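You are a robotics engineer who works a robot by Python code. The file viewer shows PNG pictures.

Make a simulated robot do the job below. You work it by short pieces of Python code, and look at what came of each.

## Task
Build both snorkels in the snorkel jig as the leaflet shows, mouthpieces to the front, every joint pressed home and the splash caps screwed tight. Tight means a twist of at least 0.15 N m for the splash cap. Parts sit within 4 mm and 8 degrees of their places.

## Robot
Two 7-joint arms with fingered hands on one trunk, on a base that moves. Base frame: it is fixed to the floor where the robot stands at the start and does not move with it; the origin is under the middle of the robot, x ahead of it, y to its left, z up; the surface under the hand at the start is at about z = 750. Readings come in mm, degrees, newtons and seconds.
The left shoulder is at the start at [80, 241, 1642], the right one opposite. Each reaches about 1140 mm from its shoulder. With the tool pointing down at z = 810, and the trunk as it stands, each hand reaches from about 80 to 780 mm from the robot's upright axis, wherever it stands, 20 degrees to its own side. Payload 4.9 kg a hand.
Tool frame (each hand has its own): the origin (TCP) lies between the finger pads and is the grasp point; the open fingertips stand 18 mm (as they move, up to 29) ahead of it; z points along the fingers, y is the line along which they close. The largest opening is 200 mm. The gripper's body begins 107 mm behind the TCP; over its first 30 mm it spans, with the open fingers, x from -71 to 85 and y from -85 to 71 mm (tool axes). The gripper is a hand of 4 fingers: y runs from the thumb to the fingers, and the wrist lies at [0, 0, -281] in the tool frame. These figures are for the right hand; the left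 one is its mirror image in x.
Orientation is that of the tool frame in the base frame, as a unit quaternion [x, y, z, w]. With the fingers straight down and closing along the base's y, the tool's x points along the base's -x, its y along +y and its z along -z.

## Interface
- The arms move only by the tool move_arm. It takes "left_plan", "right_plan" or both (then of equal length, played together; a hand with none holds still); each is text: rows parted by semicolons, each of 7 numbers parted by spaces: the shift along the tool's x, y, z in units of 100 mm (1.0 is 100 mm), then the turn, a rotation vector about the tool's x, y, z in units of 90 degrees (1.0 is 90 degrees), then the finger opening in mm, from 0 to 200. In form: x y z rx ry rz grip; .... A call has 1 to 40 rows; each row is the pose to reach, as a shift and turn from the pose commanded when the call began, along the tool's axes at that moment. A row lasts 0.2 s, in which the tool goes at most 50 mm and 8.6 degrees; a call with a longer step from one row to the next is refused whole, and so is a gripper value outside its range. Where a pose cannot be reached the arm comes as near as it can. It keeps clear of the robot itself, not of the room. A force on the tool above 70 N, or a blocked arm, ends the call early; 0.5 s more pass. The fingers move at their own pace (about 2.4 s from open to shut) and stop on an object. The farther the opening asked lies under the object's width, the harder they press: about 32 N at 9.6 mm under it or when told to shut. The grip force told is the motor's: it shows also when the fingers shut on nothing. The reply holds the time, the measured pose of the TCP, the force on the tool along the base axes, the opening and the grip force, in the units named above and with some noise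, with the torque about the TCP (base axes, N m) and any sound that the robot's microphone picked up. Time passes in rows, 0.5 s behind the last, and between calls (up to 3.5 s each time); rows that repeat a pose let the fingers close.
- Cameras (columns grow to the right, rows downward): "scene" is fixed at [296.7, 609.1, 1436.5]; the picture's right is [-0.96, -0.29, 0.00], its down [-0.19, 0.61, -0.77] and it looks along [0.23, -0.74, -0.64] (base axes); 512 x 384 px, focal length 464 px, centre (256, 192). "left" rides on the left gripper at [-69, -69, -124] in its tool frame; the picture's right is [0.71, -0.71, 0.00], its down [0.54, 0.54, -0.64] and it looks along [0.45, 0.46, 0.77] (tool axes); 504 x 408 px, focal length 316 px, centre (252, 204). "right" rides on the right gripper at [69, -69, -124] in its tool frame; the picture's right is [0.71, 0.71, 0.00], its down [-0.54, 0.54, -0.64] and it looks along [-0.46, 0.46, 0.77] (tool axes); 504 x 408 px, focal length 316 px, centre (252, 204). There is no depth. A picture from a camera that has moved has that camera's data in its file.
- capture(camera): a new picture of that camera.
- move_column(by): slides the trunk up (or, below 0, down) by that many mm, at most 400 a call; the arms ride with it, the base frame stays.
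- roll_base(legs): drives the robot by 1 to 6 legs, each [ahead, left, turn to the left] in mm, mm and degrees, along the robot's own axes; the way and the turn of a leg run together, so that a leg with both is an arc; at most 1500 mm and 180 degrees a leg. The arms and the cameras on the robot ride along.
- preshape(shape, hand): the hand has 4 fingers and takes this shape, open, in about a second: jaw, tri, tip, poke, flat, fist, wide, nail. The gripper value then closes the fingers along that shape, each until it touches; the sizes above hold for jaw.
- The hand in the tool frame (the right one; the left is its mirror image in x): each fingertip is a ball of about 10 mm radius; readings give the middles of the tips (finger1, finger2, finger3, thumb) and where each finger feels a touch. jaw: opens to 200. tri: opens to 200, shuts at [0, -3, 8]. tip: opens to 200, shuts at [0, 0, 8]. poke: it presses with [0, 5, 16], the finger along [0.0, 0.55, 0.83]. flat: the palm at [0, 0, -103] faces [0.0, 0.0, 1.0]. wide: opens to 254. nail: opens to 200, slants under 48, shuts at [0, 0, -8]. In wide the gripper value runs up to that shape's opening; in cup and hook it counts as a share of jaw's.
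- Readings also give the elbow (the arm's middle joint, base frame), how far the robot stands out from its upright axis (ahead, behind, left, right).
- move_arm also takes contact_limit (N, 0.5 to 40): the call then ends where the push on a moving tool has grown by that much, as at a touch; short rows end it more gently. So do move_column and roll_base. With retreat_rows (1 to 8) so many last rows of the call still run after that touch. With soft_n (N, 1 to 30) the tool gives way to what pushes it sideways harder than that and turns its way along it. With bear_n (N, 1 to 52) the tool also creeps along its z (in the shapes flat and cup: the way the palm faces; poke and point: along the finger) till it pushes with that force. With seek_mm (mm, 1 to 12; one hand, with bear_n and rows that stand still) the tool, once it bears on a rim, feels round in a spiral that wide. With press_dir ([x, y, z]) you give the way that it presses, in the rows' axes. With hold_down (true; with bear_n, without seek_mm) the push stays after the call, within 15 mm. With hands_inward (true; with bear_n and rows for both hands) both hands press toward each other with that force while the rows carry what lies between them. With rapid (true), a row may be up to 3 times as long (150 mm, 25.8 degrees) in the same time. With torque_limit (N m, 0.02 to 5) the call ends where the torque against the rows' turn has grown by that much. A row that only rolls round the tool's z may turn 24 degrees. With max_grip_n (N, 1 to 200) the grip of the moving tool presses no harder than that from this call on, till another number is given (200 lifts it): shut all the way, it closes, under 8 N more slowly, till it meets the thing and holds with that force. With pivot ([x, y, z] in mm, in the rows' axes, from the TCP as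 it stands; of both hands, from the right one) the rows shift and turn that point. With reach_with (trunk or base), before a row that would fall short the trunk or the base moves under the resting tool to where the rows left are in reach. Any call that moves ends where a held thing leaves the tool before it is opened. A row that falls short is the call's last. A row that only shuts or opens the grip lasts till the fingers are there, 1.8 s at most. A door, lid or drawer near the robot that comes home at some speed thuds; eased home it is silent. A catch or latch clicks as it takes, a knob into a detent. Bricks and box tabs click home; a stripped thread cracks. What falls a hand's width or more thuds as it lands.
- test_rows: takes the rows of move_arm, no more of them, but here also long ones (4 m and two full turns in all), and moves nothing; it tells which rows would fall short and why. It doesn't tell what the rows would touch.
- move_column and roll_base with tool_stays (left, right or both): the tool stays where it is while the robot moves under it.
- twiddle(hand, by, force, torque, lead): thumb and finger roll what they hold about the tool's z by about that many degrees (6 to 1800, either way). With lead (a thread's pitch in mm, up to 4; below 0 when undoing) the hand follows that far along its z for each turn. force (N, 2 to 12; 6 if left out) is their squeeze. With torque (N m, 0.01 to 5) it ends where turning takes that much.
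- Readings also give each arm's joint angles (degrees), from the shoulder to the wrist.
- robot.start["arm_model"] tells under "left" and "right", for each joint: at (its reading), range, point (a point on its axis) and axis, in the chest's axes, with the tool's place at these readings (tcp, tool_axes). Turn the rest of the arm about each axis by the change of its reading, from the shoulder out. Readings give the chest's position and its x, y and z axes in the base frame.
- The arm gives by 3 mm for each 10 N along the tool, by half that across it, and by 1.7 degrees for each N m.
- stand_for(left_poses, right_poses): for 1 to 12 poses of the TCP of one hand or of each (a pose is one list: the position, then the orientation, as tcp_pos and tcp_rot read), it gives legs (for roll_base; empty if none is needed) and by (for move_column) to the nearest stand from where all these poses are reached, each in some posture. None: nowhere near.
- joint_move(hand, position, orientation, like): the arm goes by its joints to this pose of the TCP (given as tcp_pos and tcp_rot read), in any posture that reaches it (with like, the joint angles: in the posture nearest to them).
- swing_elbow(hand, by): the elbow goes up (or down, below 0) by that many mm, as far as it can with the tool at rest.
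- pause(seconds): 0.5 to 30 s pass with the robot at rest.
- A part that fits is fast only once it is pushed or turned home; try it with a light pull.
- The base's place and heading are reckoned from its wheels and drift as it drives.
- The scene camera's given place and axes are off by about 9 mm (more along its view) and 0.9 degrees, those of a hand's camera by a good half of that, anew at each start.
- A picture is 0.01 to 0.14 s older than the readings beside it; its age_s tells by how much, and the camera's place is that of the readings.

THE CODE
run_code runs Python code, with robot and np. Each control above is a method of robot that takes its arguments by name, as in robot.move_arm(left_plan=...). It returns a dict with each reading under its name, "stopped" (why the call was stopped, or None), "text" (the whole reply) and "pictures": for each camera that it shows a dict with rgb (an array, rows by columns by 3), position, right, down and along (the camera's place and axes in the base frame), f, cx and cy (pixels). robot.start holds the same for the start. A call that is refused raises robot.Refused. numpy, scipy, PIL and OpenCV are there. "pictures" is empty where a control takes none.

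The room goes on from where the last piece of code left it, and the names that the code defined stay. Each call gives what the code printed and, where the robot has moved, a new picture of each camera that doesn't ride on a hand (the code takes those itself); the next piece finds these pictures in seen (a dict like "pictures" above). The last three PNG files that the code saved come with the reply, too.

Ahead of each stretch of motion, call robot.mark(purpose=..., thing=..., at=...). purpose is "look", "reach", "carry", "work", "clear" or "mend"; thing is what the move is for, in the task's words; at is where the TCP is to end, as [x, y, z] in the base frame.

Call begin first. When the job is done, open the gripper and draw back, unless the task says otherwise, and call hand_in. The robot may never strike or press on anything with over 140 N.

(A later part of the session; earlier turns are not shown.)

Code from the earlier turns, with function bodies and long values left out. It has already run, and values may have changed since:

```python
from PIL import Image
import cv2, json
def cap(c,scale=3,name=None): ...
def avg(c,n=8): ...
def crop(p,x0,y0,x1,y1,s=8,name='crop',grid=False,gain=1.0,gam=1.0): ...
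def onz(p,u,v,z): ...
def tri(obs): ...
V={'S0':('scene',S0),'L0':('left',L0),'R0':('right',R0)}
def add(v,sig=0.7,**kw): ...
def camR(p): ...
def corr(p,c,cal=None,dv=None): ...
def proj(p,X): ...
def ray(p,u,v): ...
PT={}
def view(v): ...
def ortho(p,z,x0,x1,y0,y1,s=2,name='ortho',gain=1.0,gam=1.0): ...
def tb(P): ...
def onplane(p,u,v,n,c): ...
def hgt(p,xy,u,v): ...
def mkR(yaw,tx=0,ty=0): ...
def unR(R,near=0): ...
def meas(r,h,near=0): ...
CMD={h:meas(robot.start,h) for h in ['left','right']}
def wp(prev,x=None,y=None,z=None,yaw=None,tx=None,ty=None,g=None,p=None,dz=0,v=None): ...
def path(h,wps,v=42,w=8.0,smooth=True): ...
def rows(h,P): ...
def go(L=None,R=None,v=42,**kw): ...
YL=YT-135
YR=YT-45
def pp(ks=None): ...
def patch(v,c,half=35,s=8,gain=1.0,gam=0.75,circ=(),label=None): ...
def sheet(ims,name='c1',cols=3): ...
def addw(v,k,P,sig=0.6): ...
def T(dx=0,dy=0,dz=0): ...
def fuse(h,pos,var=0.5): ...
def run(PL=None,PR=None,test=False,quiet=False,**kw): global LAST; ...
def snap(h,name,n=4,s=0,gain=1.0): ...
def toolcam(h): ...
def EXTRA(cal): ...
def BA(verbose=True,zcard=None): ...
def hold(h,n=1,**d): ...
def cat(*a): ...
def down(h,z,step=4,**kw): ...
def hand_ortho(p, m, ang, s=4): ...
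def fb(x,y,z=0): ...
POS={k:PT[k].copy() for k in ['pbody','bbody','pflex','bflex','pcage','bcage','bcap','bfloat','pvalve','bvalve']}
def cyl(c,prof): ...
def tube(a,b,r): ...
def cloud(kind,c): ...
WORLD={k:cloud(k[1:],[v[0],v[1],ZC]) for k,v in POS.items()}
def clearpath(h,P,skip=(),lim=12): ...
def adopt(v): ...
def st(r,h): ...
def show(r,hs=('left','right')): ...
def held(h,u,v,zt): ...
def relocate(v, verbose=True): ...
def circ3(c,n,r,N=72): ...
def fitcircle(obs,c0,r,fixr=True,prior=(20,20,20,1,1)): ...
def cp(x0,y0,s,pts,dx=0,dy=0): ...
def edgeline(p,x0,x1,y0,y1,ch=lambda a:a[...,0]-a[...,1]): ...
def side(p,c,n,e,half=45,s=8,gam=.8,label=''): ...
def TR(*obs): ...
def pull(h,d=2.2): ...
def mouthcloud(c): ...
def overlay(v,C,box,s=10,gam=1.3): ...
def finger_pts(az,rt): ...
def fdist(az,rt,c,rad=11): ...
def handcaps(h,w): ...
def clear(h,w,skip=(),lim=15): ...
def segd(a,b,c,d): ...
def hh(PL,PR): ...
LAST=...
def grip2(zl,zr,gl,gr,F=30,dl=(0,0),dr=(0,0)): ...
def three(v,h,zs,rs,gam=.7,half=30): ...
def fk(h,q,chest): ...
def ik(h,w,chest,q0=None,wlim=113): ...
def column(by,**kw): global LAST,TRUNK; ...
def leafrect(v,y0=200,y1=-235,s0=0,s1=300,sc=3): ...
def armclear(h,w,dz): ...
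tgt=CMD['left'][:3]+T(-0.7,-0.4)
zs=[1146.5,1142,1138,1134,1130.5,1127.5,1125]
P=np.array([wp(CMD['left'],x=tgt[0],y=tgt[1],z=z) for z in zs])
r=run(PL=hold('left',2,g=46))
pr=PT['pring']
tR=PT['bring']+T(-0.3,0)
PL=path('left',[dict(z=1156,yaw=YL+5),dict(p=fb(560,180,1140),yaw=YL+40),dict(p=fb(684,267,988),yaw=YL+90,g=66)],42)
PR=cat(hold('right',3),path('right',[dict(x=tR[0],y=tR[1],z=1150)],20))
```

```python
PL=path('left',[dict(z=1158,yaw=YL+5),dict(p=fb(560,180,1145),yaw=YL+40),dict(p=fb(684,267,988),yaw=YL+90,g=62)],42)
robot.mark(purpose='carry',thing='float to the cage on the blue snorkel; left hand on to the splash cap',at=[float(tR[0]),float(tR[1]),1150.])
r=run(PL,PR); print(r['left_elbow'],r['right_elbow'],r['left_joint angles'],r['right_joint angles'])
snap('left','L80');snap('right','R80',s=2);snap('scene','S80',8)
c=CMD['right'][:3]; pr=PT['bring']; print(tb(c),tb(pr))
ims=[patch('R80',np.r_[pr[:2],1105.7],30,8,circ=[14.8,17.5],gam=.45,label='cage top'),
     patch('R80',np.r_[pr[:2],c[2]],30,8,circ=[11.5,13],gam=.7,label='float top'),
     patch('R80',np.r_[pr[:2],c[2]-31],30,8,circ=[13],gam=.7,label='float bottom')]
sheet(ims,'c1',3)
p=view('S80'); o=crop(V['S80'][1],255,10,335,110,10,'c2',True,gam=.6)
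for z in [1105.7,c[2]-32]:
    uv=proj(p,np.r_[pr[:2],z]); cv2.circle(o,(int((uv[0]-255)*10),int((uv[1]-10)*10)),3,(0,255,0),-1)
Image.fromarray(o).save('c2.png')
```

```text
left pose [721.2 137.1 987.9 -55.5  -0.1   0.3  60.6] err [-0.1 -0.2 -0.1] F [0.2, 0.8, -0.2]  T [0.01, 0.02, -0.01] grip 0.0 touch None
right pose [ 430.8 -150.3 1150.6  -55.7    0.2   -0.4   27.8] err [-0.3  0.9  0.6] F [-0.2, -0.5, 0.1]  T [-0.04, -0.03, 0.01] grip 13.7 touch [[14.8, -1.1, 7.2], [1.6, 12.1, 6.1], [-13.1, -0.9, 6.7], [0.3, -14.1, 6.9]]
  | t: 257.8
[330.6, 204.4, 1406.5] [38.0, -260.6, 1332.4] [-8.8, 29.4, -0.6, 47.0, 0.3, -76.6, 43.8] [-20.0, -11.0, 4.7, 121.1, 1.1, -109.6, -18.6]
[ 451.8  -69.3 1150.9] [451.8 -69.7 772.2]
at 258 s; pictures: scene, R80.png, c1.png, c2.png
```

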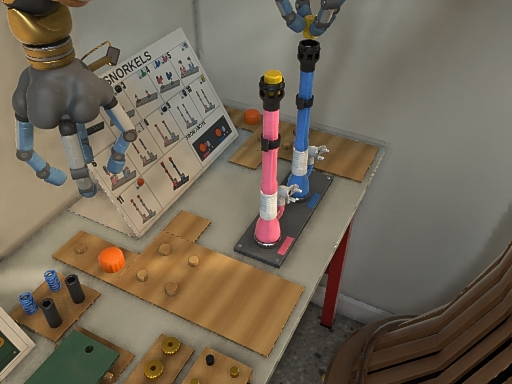

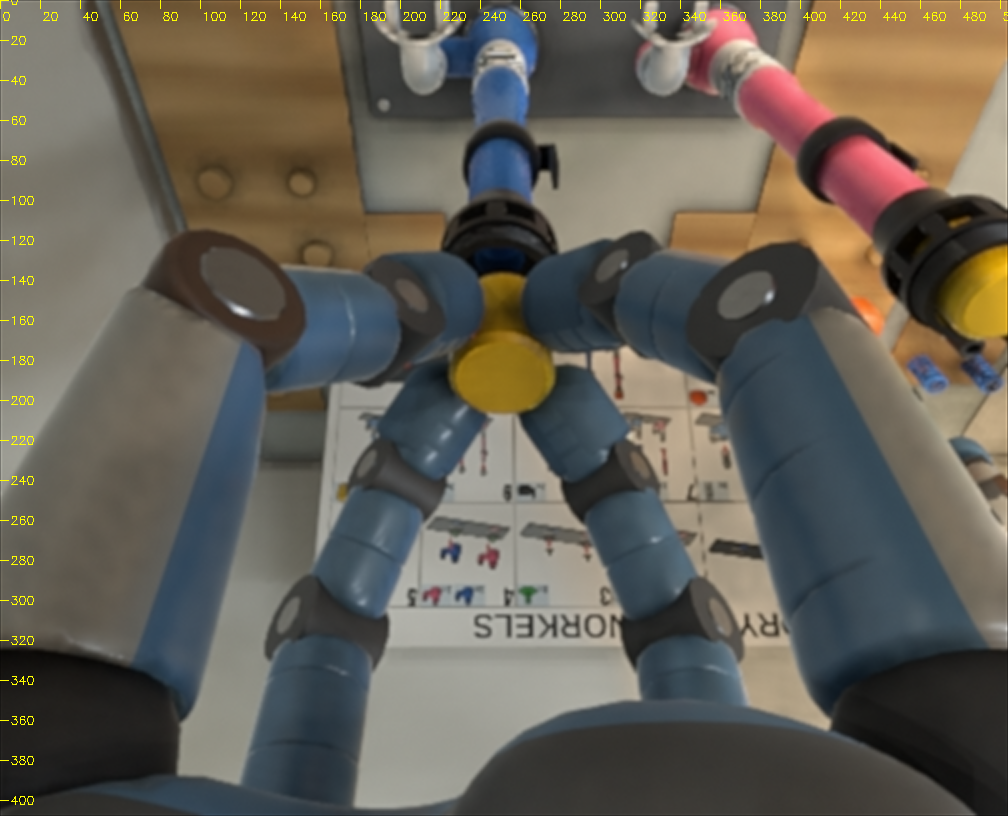

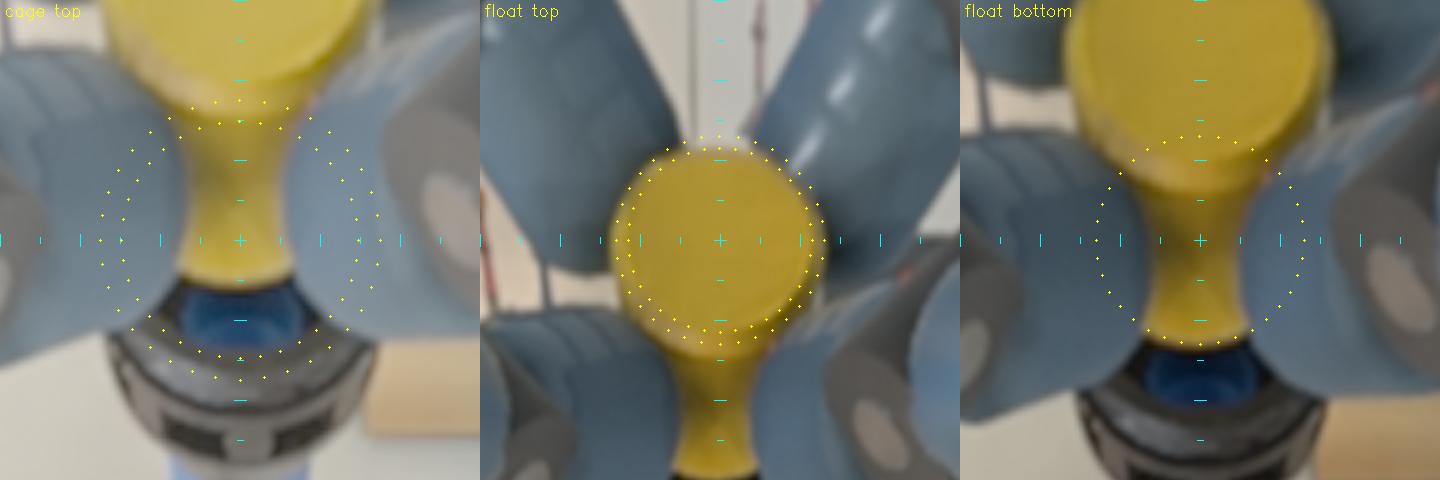

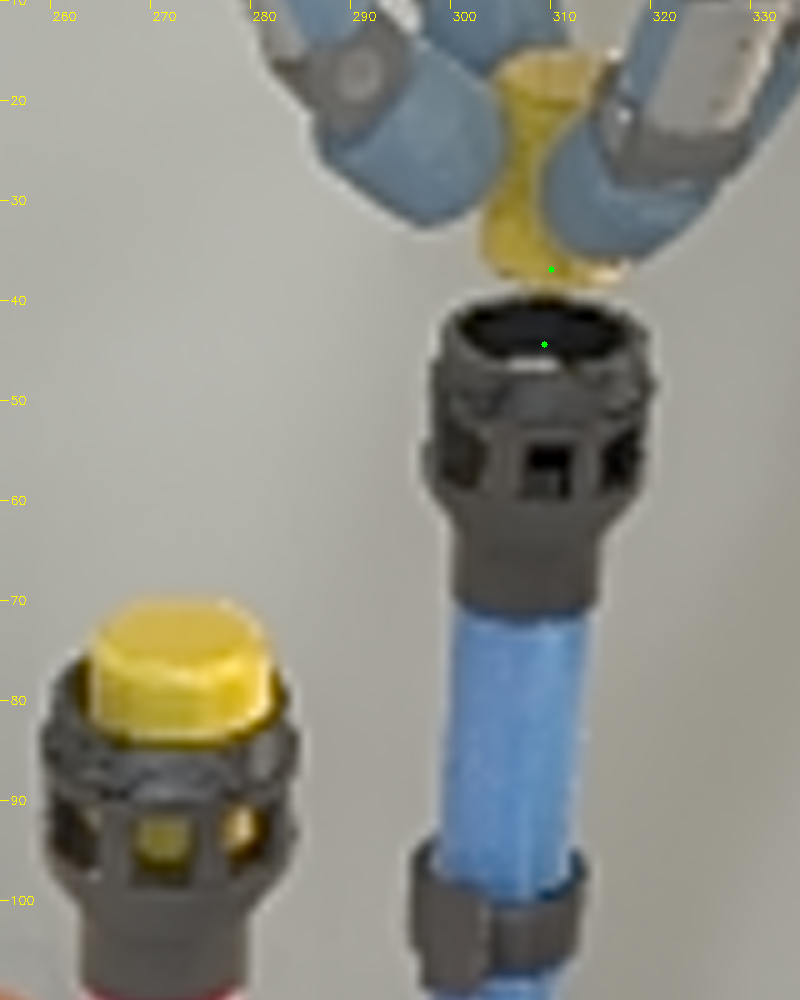

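```python
tgt=CMD['right'][:3]+T(0.6,-0.5)
robot.mark(purpose='carry',thing='float into the cage (blue)',at=[float(tgt[0]),float(tgt[1]),1125.])
zs=[1146.5,1142,1138,1134,1130.5,1127.5,1125]
P=np.array([wp(CMD['right'],x=tgt[0],y=tgt[1],z=z) for z in zs])
r=run(PR=P,contact_limit=3.5); print(r['stopped'],CMD['right'])
if CMD['right'][2]<1129:
    robot.mark(purpose='clear',thing='float in the cage (blue)',at=[float(tgt[0]),float(tgt[1]),1125.])
    r=run(PR=hold('right',2,g=46))
snap('right','R81',s=2);snap('scene','S81',8); crop(V['S81'][1],255,10,335,110,10,'c2',True,gam=.6)
pr=PT['bring']
sheet([patch('R81',np.r_[pr[:2],z],30,8,circ=[11.5,14.8,17.5],gam=.6,label=str(z)) for z in [1105.7,1112,1116]],'c1',3)
```

```text
right pose [ 431.7 -150.7 1126.9  -55.7    0.2   -0.4   28. ] err [-0.3  0.7  1.9] F [0.2, 0.4, -0.5]  T [-0.02, 0.01, 0.03] grip 14.2 touch [[14.7, -1.1, 7.0], [1.7, 12.0, 6.0], [-13.3, -1.7, 7.0], [-0.7, -14.0, 6.1]]
  | t: 260.3 | stopped in row 7 (right hand): the force on the tool changed by as much as was asked; the commanded pose now lies on the row's line, as far along as the tool got
stopped in row 7 (right hand): the force on the tool changed by as much as was asked; the commanded pose now lies on the row's line, as far along as the tool got [ 431.7 -150.7 1126.9  -55.5    0.     0.    16. ]
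right pose [ 431.3 -151.4 1127.6  -55.7    0.2   -0.1   45.5] err [-0.4 -0.7  0.7] F [0.2, -0.1, 0.2] [-0.04, 0.12, 0.52] T [-0.01, -0.01, -0.02] grip 0.1 touch None
  | t: 261.7
at 262 s; pictures: scene, R81.png, c2.png, c1.png
```

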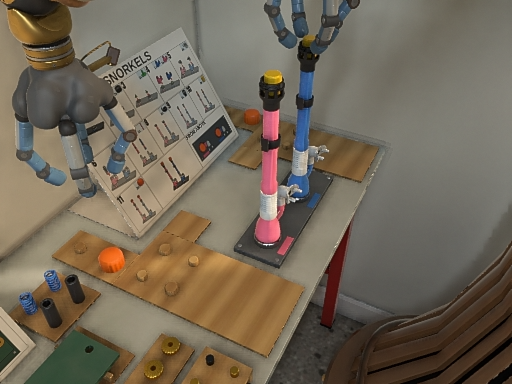

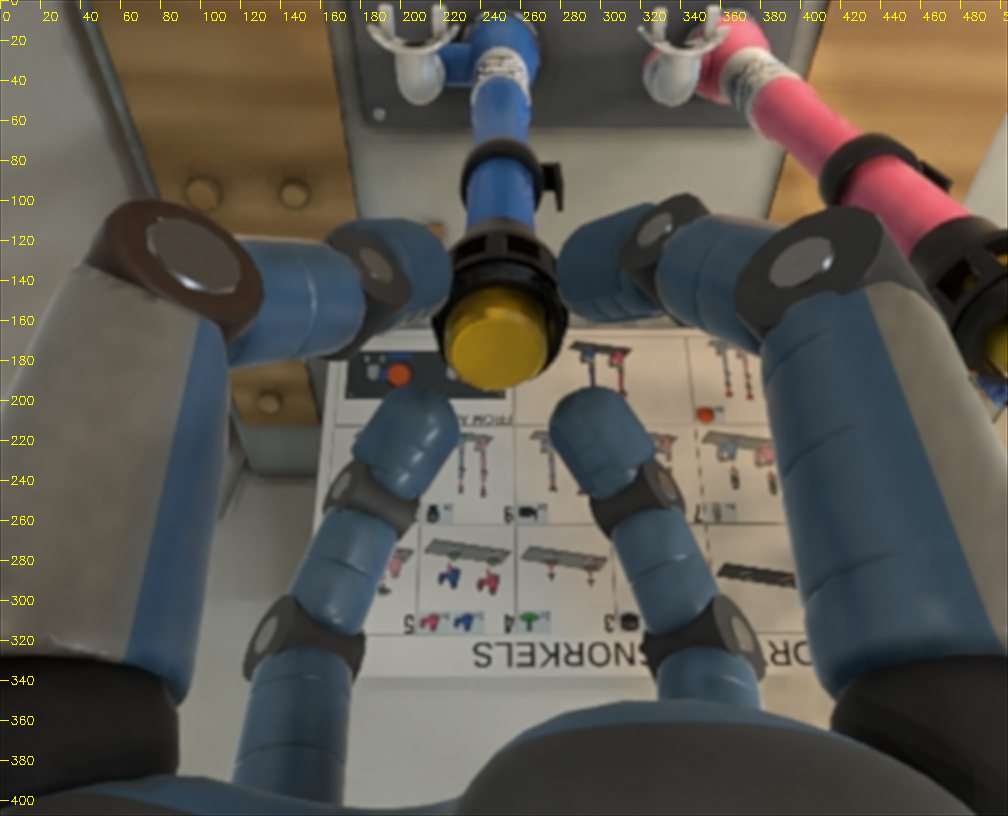

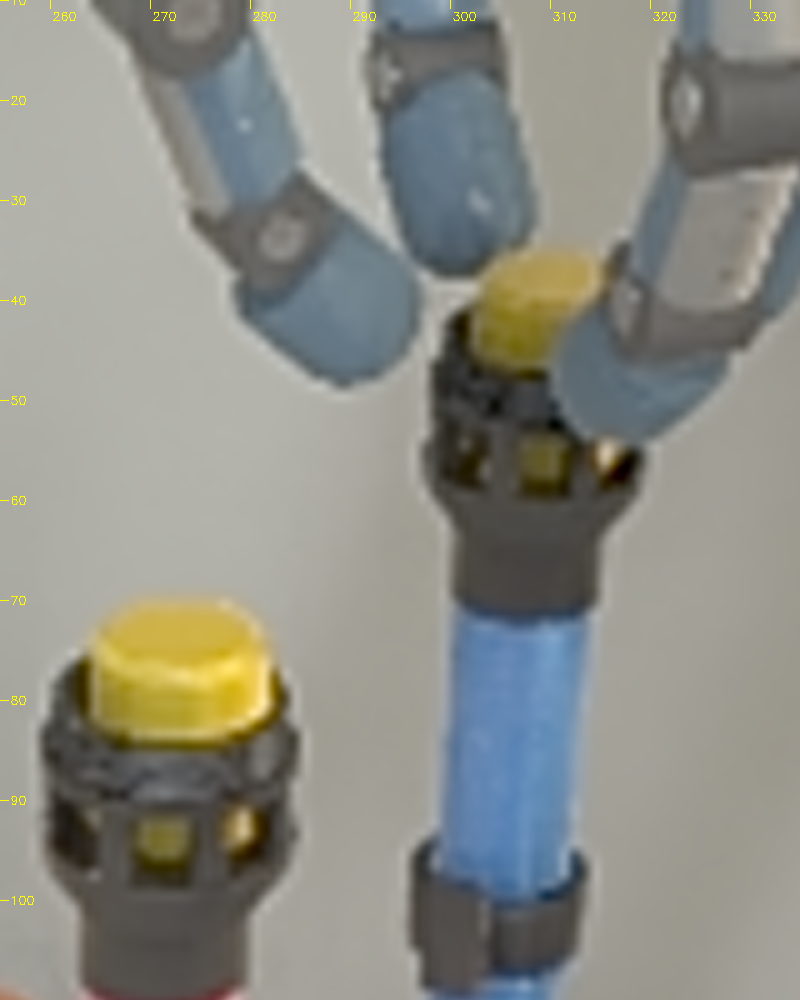

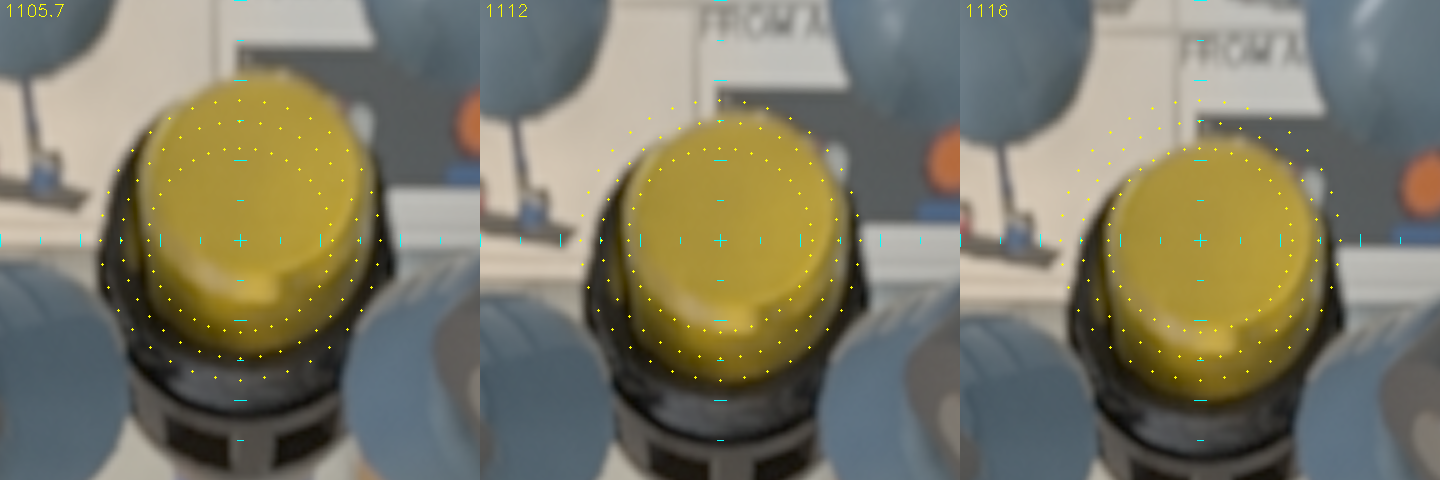

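```python
WORLD['bfloat']=cloud('float',np.r_[PT['bring'][:2],1083.])
hc=fb(686,-305.5,988)
PR=path('right',[dict(z=1158),dict(p=fb(560,-200,1145)),dict(p=fb(640,-285,1050)),dict(p=hc,g=60)],42)
print(len(PR),clearpath('right',PR,lim=30))
for z in [828]: print(z,clear('right',wp(PR[-1],z=z),lim=30),clear('left',wp(CMD['left'],z=z),lim=30))
run(PR=PR,test=True)
robot.mark(purpose='reach',thing='the two splash caps',at=[float(hc[0]),float(hc[1]),828.])
r=run(PR=PR); print(r['right_elbow'],r['right_joint angles'])
snap('right','R82a'); snap('left','L82a'); snap('scene','S82a',10)
ch=np.array(LAST['chest position'])
for h in CMD:
    pts,tcp,Rt=fk(h,LAST[h+'_joint angles'],ch-[0,0,160])
    print(h,[round(float(segd(pts[3],pts[5],np.r_[PT[k][:2],772],np.r_[PT[k][:2],1117]))-19) for k in ['pring','bring']])
sheet([patch('L82a',fb(685,260,765),100,3.5,gam=.8),patch('R82a',fb(687,-300,765),100,3.5,gam=.6)],'c1',2)
```

```text
13 {'bcage': 6.8, 'bfloat': 9.5, 'wall': 13.2}
828 {'leaf': 13.9, 'wall': 13.2} {'leaf': 13.1}
13 rows: every row is in reach
right pose [ 618.  -424.3  987.6  -55.7    0.3   -0.2   59.8] err [-0.5  1.6 -0.4] F [-0.8, -0.5, -1.0]  T [-0.04, 0.01, 0.01] grip 0.1 touch None
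  | t: 264.8
[241.1, -263.7, 1359.8] [1.8, 16.3, 24.2, 68.6, -6.2, -83.3, -58.8]
left [176, 320]
right [313, 168]
Traceback (most recent call last):
  File "code135", line 14, in <module>
    sheet([patch('L82a',fb(685,260,765),100,3.5,gam=.8),patch('R82a',fb(687,-300,765),100,3.5,gam=.6)],'c1',2)
           ~~~~~^^^^^^^^^^^^^^^^^^^^^^^^^^^^^^^^^^^^^^^
  File "code14", line 13, in patch
    cv2.line(o,(m+k*s,m-L),(m+k*s,m+L),(0,255,255),1); cv2.line(o,(m-L,m+k*s),(m+L,m+k*s),(0,255,255),1)
    ~~~~~~~~^^^^^^^^^^^^^^^^^^^^^^^^^^^^^^^^^^^^^^^^^
cv2.error: OpenCV(4.12.0) :-1: error: (-5:Bad argument) in function 'line'
> Overload resolution failed:
>  - Can't parse 'pt1'. Sequence item with index 0 has a wrong type
>  - Can't parse 'pt1'. Sequence item with index 0 has a wrong type
at 265 s; pictures: scene
```

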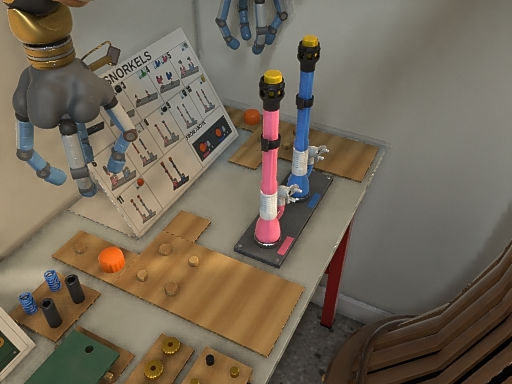

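```python
sheet([patch('L82a',fb(700,240,760),90,4,gam=.8),patch('R82a',fb(700,-280,760),90,4,gam=.6)],'c1',2)
sheet([leafrect('L82a',230,130,0,300,3),leafrect('R82a',-170,-270,0,300,3),leafrect('L55',230,130,0,300,3),leafrect('R49',-170,-270,0,300,3)],'c2',4)
L=np.array([tb(p) for p in WORLD['leaf']]); print(L.min(0),L.max(0))
```

```text
[ 687. -230.  750.] [ 827.  193. 1012.]
at 265 s; pictures: c1.png, c2.png
```

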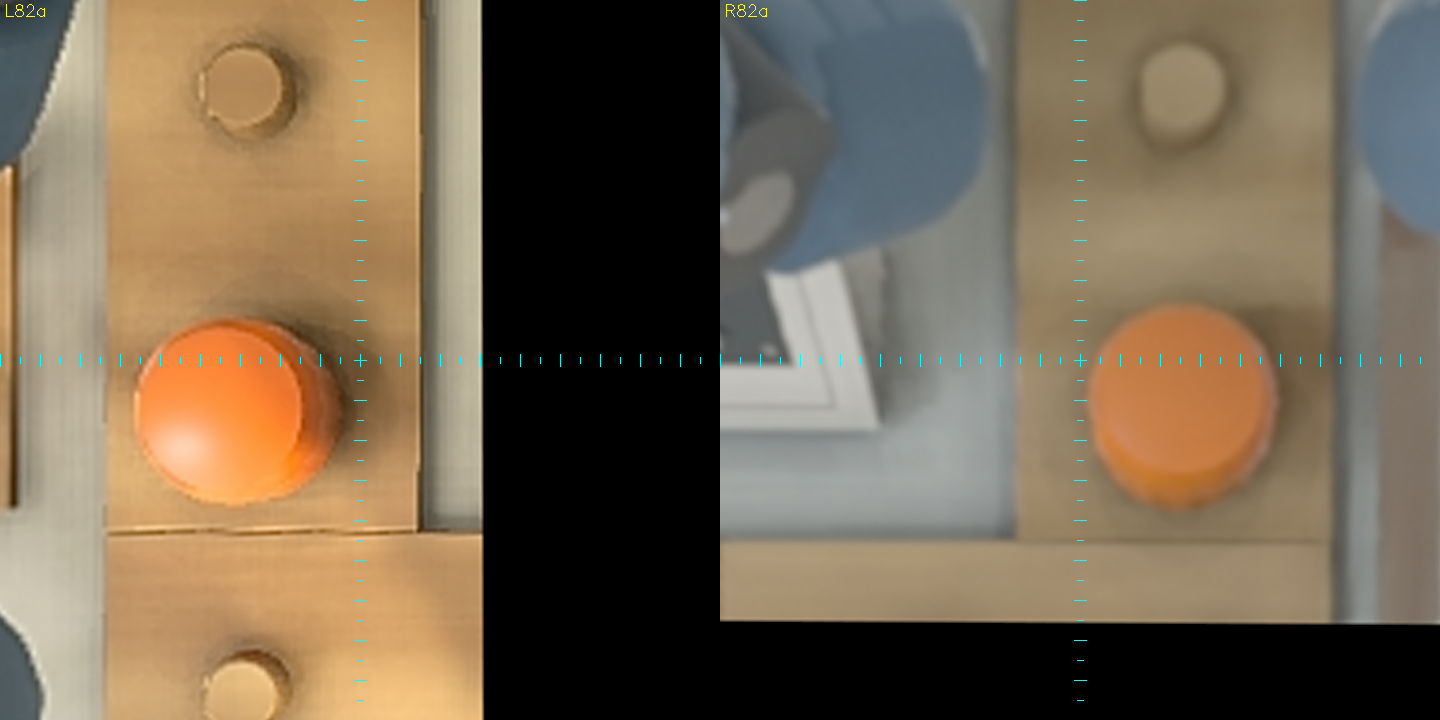

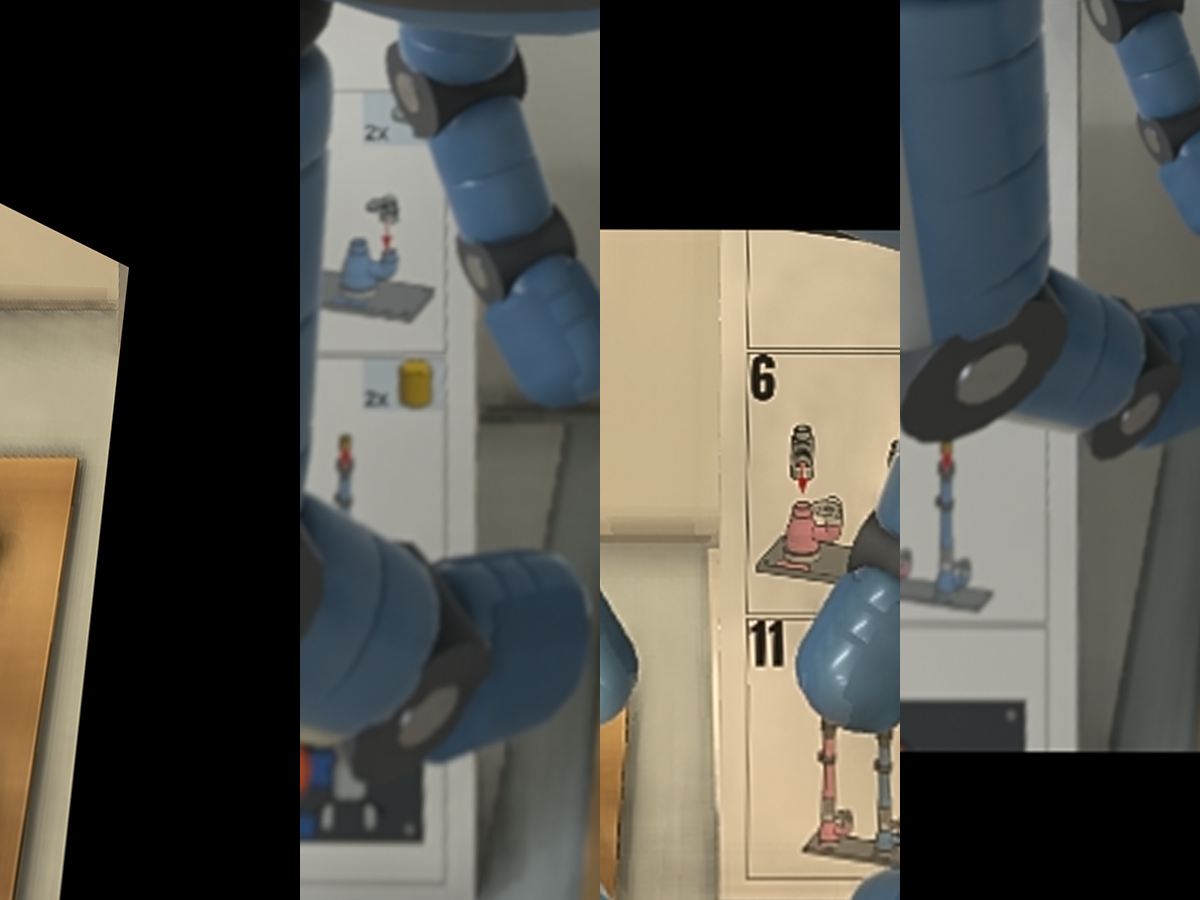

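```python
r=column(-160); print(r['left_elbow'],r['right_elbow'])
snap('left','L82');snap('right','R82')
print(tb(CMD['left'][:3]),tb(CMD['right'][:3]))
ims=[patch('L82a',fb(687,268,781),35,7,circ=[20,23],gam=1),patch('L82',fb(687,268,781),35,7,circ=[20,23],gam=1),patch('L82',fb(687,268,753.4),35,7,circ=[23],gam=1,label='foot'),
     patch('R82a',fb(687,-306,781),35,7,circ=[20,23],gam=.7),patch('R82',fb(687,-306,781),35,7,circ=[20,23],gam=.7),patch('R82',fb(687,-306,753.4),35,7,circ=[23],gam=.7,label='foot')]
sheet(ims,'c1',3)
```

```text
left pose [721.2 137.9 829.3 -55.5   0.    0.3  60.6] err [0.4 0.3 1.7] F [-0.1, 0.5, -0.2]  T [0.01, -0.02, 0.0] grip 0.0 touch None
right pose [ 617.8 -424.7  826.7  -55.7    0.3   -0.3   59.7] err [-0.3  0.6 -0.9] F [0.7, -0.5, -0.4]  T [-0.02, -0.03, 0.01] grip 0.0 touch None
  | t: 267.3
chest [5.9, -2.2, 1619.3] TRUNK -25.0
[331.4, 204.9, 1248.9] [242.4, -263.4, 1200.1]
[683.8 267.3 827.9] [ 685.3 -304.8  826.6]
at 267 s; pictures: scene, c1.png
```

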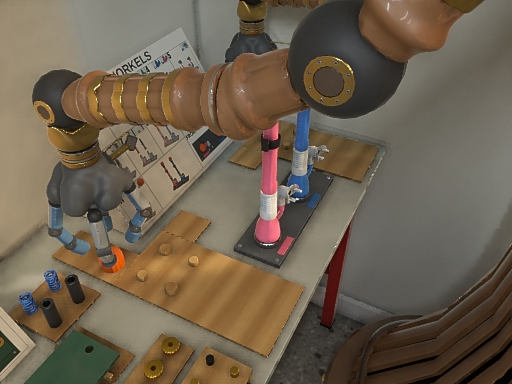

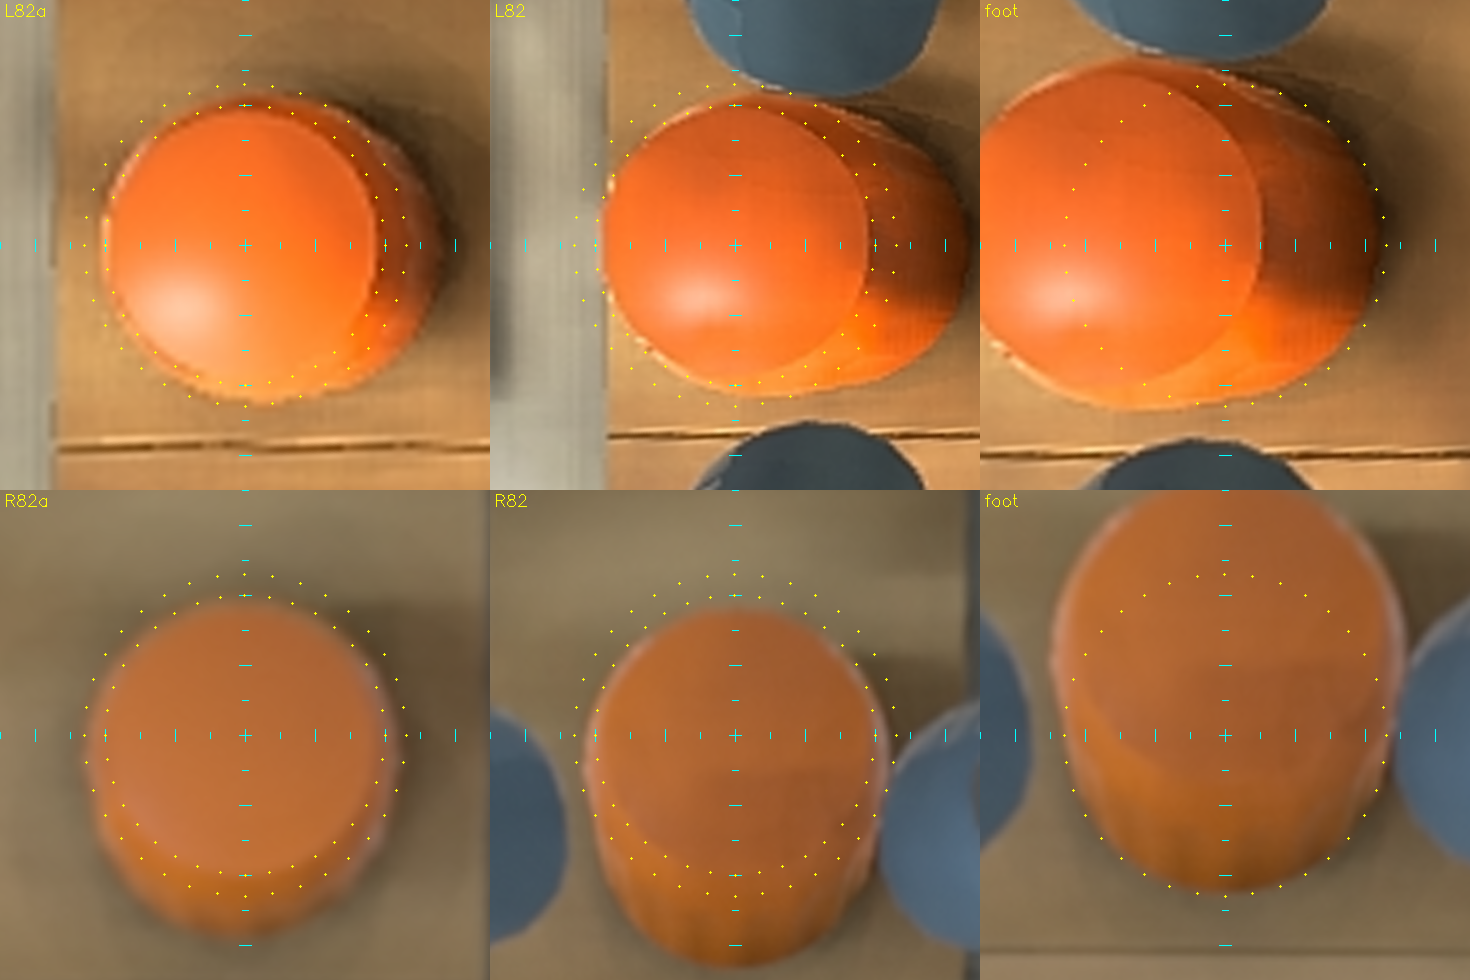

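```python
POS['pcap']=fb(687.2,268.1,780.7); POS['bcap']=fb(686.3,-306.2,780.7)
for k in ['pcap','bcap']: WORLD[k]=cyl(np.r_[POS[k][:2],753.4],[(22,0),(22,23),(19,27),(0,27)])
gl=POS['pcap']; gr=POS['bcap']
PL=path('left',[dict(x=gl[0],y=gl[1],z=808,g=58),dict(z=777,v=10)],14)
PR=path('right',[dict(x=gr[0],y=gr[1],z=808,g=58),dict(z=777,v=10)],14)
print(len(PL),len(PR),clearpath('left',PL,lim=20),clearpath('right',PR,lim=20))
t=run(PL,PR,test=True)
if 'every row' in t['text']:
    robot.mark(purpose='reach',thing='the two splash caps',at=[float(gl[0]),float(gl[1]),777.])
    r=run(PL,PR); print(r['left_elbow'],r['right_elbow'],r['left_joint angles'])
    snap('left','L83');snap('right','R83')
    sheet(three('L83','left',[780.7,753.4],[[19,21.5],[21.5]],1,35)+three('R83','right',[780.7,753.4],[[19,21.5],[21.5]],.7,35),'c1',2)
    print(CMD)
```

```text
7 7 {'leaf': 9.7, 'pcap': 5.5} {'leaf': 10.8, 'wall': 12.5, 'bcap': 5.5}
7 rows: every row is in reach
left pose [723.  137.9 778.3 -55.5   0.    0.3  57.9] err [-1.7  0.1  1.3] F [-0.5, 0.0, -0.8]  T [0.01, -0.03, 0.01] grip 0.1 touch None
right pose [ 620.  -425.4  778.1  -55.7    0.3   -0.3   59.5] err [1.3 1.2 1.1] F [0.0, -0.7, -0.1]  T [-0.01, 0.0, 0.0] grip 0.0 touch None
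  | t: 269.7
[372.1, 195.2, 1280.4] [262.1, -268.5, 1207.0] [-8.9, 35.9, -0.6, 28.0, 0.4, -64.0, 43.6]
{'left': array([723.5, 137.9, 777.5, -55.6,   0. ,   0. ,  58. ]), 'right': array([ 619.1, -426.1,  777.6,  -55.5,    0. ,    0. ,   58. ])}
at 270 s; pictures: scene, c1.png
```

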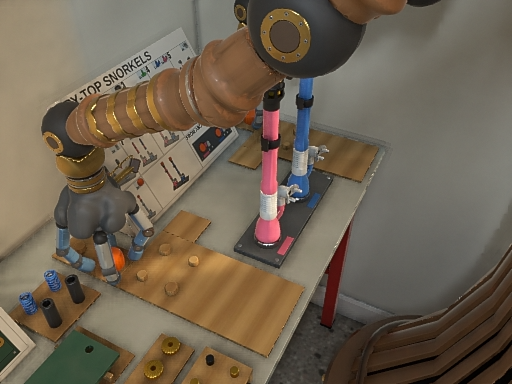

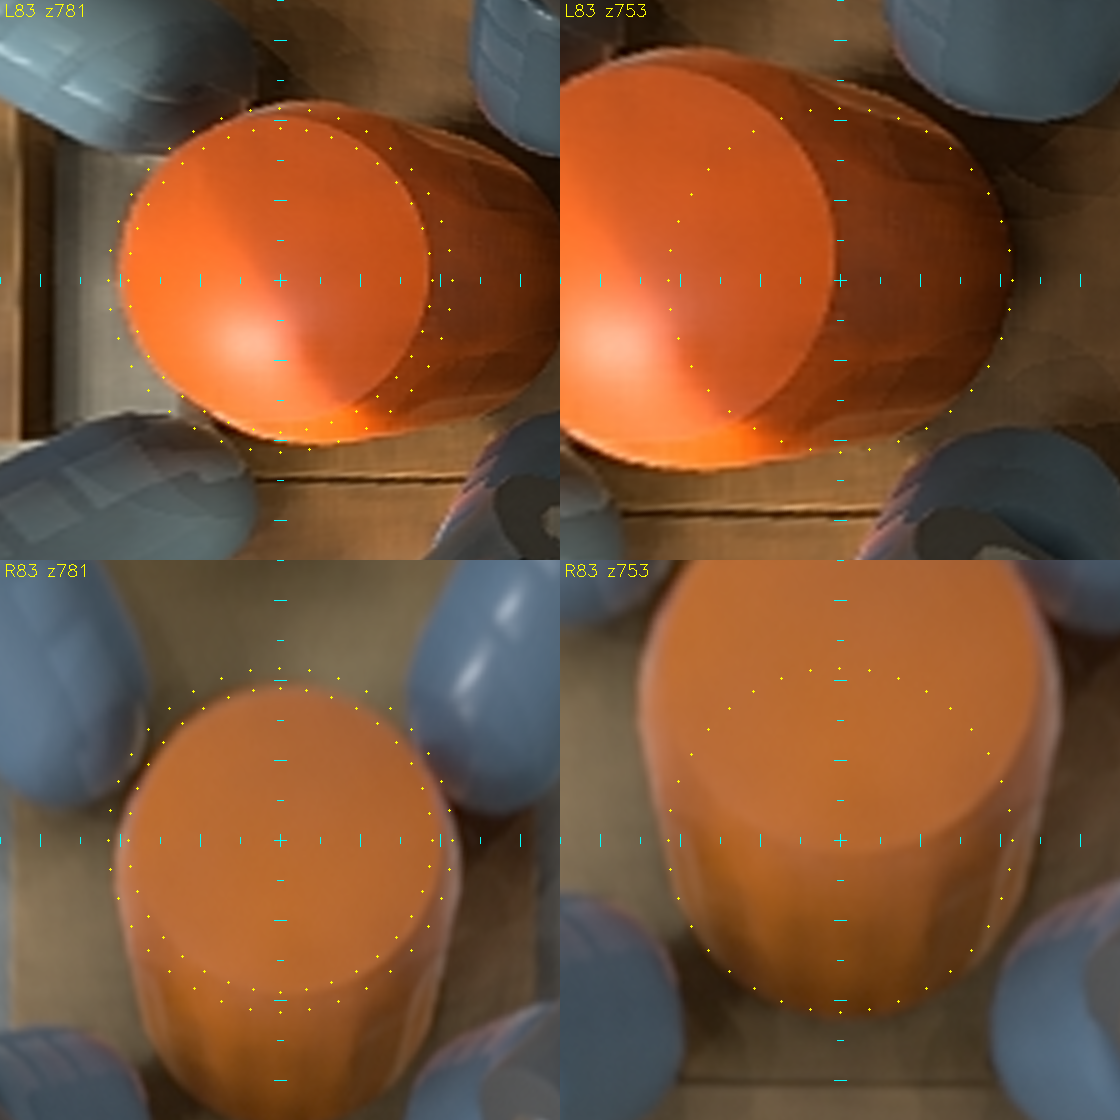

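```python
robot.mark(purpose='reach',thing='the two splash caps',at=[float(gl[0]),float(gl[1]),776.5])
r=grip2(776.5,776.5,30,30,F=16,dl=(1.1,0.3),dr=(-0.2,-1.0))
st(r,'left');st(r,'right')
snap('left','L84');snap('right','R84')
ims=three('L84','left',[780.7,753.4],[[19,21.5],[21.5]],1,30)+three('R84','right',[780.7,753.4],[[19,21.5],[21.5]],.7,30)
ok=r['left_grasp_force']>6 and r['right_grasp_force']>6
if ok:
    del WORLD['pcap'],WORLD['bcap']
    robot.mark(purpose='carry',thing='lift both splash caps',at=[float(gl[0]),float(gl[1]),941.])
    r=column(165)
    snap('left','L85');snap('right','R85'); zl=CMD['left'][2];zr=CMD['right'][2]
    ims=ims[:2]+three('L85','left',[zl+4.2],[[19,21.5]],1,30)+ims[2:]+three('R85','right',[zr+4.2],[[19,21.5]],.7,30)
sheet(ims,'c1',3)
```

```text
left pose [725.  138.6 776.1 -55.5  -0.1   0.3  44.4] err [ 0.3  0.6 -0.4] F [-0.5, 0.4, 0.5] [-0.02, -0.12, 0.26] T [0.03, -0.04, 0.02] grip 16.2 touch [[-20.4, -0.1, 7.2], [0.5, 21.8, 5.7], [21.1, 0.1, 5.9], [-0.3, -22.1, 5.7]]
right pose [ 618.7 -427.9  776.5  -55.7    0.3   -0.3   38.1] err [-0.  -0.8  0. ] F [-0.2, -0.3, -0.2] [0.01, -0.15, 0.56] T [-0.02, 0.01, 0.0] grip 11.0 touch [[21.7, 0.2, 7.3], [-0.7, 22.1, 8.1], [-20.9, -0.2, 7.3], [-0.2, -21.2, 8.4]]
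  | t: 272.2
   left tips [[-28.2, 0.2, 7.4], [0.1, 28.0, 5.6], [28.4, -0.2, 6.1], [-0.6, -29.4, 7.3]] touch [[-20.4, -0.1, 7.2], [0.5, 21.8, 5.7], [21.1, 0.1, 5.9], [-0.3, -22.1, 5.7]]
   right tips [[27.8, -0.5, 7.9], [-0.1, 28.8, 7.8], [-28.5, 0.3, 8.0], [0.0, -27.2, 8.3]] touch [[21.7, 0.2, 7.3], [-0.7, 22.1, 8.1], [-20.9, -0.2, 7.3], [-0.2, -21.2, 8.4]]
left pose [725.  137.5 940.4 -55.5  -0.1   0.3  44.4] err [-0.1 -0.6 -0.6] F [0.4, 0.3, -0.4]  T [0.02, 0.03, 0.05] grip 15.7 touch [[-20.9, 0.1, 7.6], [-0.2, 21.0, 5.8], [21.5, 0.3, 6.6], [-0.4, -22.3, 5.9]]
right pose [ 620.8 -427.   940.9  -55.4    0.4   -0.3   38.1] err [ 1.9  0.6 -0.3] F [-0.4, 0.4, -0.5]  T [0.0, -0.03, 0.01] grip 10.6 touch [[21.1, 0.4, 7.3], [0.3, 21.6, 7.7], [-21.6, 0.0, 8.5], [0.0, -21.2, 8.1]]
  | t: 274.8
chest [7.8, -1.1, 1781.2] TRUNK 140.0
at 275 s; pictures: scene, c1.png
```

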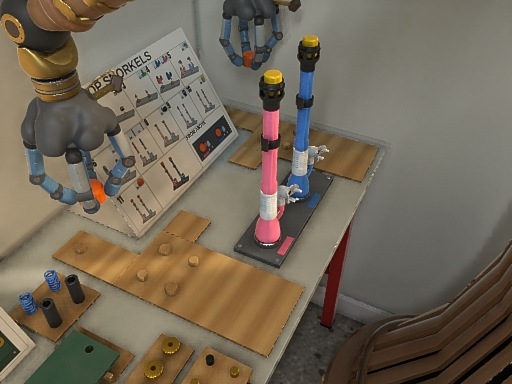

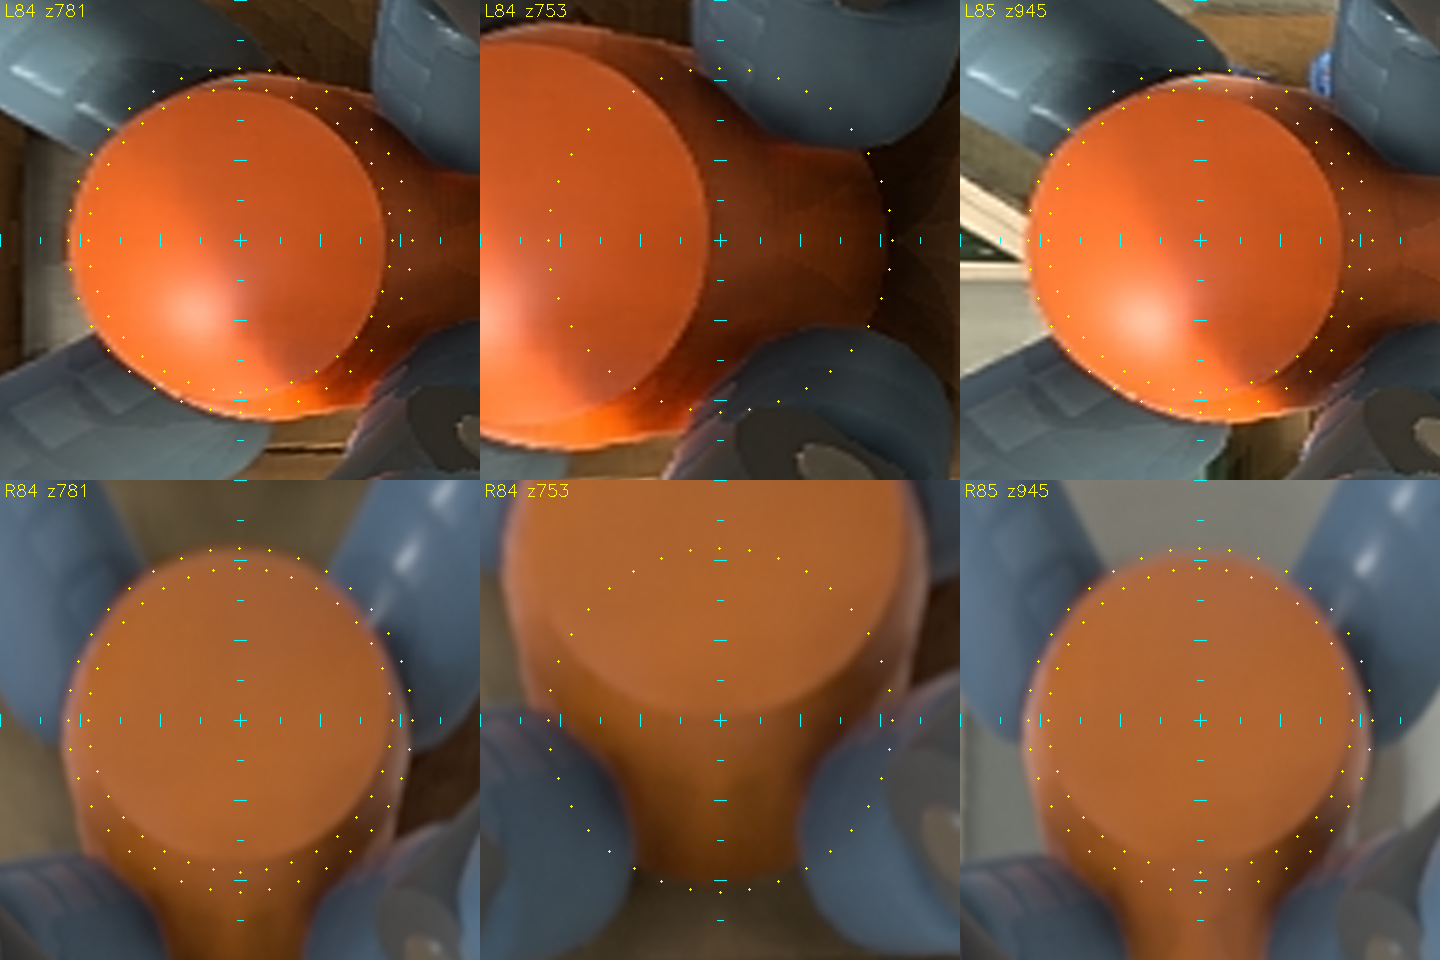

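```python
tL=PT['pring']
CMD['left'][6]=22; CMD['right'][6]=22
PL=path('left',[dict(p=fb(610,215,1070),yaw=YL+125),dict(p=fb(505,120,1150),yaw=YL+165),dict(x=tL[0],y=tL[1],z=1149,v=25,yaw=YL+180)],42)
PR=path('right',[dict(p=fb(610,-275,1040),yaw=YR),dict(p=fb(515,-235,1150),yaw=YR+45)],26)
print(len(PL),len(PR),hh(PL,PR),clearpath('left',PL,lim=35),clearpath('right',PR,lim=35))
t=run(PL,PR,test=True)
if 'every row' in t['text']:
    robot.mark(purpose='carry',thing='splash cap to the cage on the pink snorkel',at=[float(tL[0]),float(tL[1]),1149.])
    r=run(PL,PR); print(r['left_elbow'],r['right_elbow'],r['left_joint angles'],r['right_joint angles'],r["left joints allow a turn about the tool's z of"])
    snap('left','L86',s=2);snap('right','R86');snap('scene','S86',8)
    c=CMD['left'][:3]; pr=PT['pring']; print(tb(c),tb(pr))
    ims=[patch('L86',np.r_[pr[:2],1105.7],30,8,circ=[14.8,17.5],gam=.5,label='cage top'),
         patch('L86',np.r_[pr[:2],c[2]+5.9],30,8,circ=[19,21.5],gam=1,label='cap top'),
         patch('L86',np.r_[pr[:2],c[2]-21.5],30,8,circ=[21.5],gam=1,label='cap bottom')]
    sheet(ims,'c1',3)
    p=view('S86'); o=crop(V['S86'][1],245,35,300,105,12,'c2',True,gam=.7)
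    for z in [1105.7,c[2]-21.5]:
        uv=proj(p,np.r_[pr[:2],z]); cv2.circle(o,(int((uv[0]-245)*12),int((uv[1]-35)*12)),3,(0,255,0),-1)
    Image.fromarray(o).save('c2.png')
```

```text
15 13 184.3 {'pcage': 23.5, 'pfloat': 12.7} {'wall': 12.1}
15 rows: every row is in reach
left pose [ 461.    -3.7 1151.8   34.3    0.1    0.4   44.8] err [1.6 0.5 2.8] F [-0.3, 0.2, -0.8]  T [0.04, 0.0, -0.01] grip 15.5 touch [[-21.2, 0.6, 6.2], [-0.1, 21.1, 5.9], [21.0, 0.5, 5.9], [-0.1, -21.0, 6.6]]
right pose [ 461.4 -326.6 1151.2  -10.8    0.5   -0.    37.9] err [-1.9 -1.3  1.2] F [0.8, 0.4, 0.1]  T [-0.05, 0.01, -0.01] grip 16.2 touch [[21.2, 0.0, 8.6], [0.1, 21.5, 7.8], [-20.6, -0.1, 7.4], [0.6, -21.1, 7.5]]
  | t: 278.9
[121.3, 215.0, 1338.1] [62.0, -258.7, 1333.4] [-33.2, 0.8, 0.4, 108.6, 0.0, -109.6, 157.2] [-8.5, -7.7, 19.2, 117.0, 3.1, -109.6, -88.8] [330.0, -10.0]
[ 453.7   80.9 1150.6] [452.5  79.9 772.2]
at 279 s; pictures: scene, L86.png, c1.png, c2.png
```

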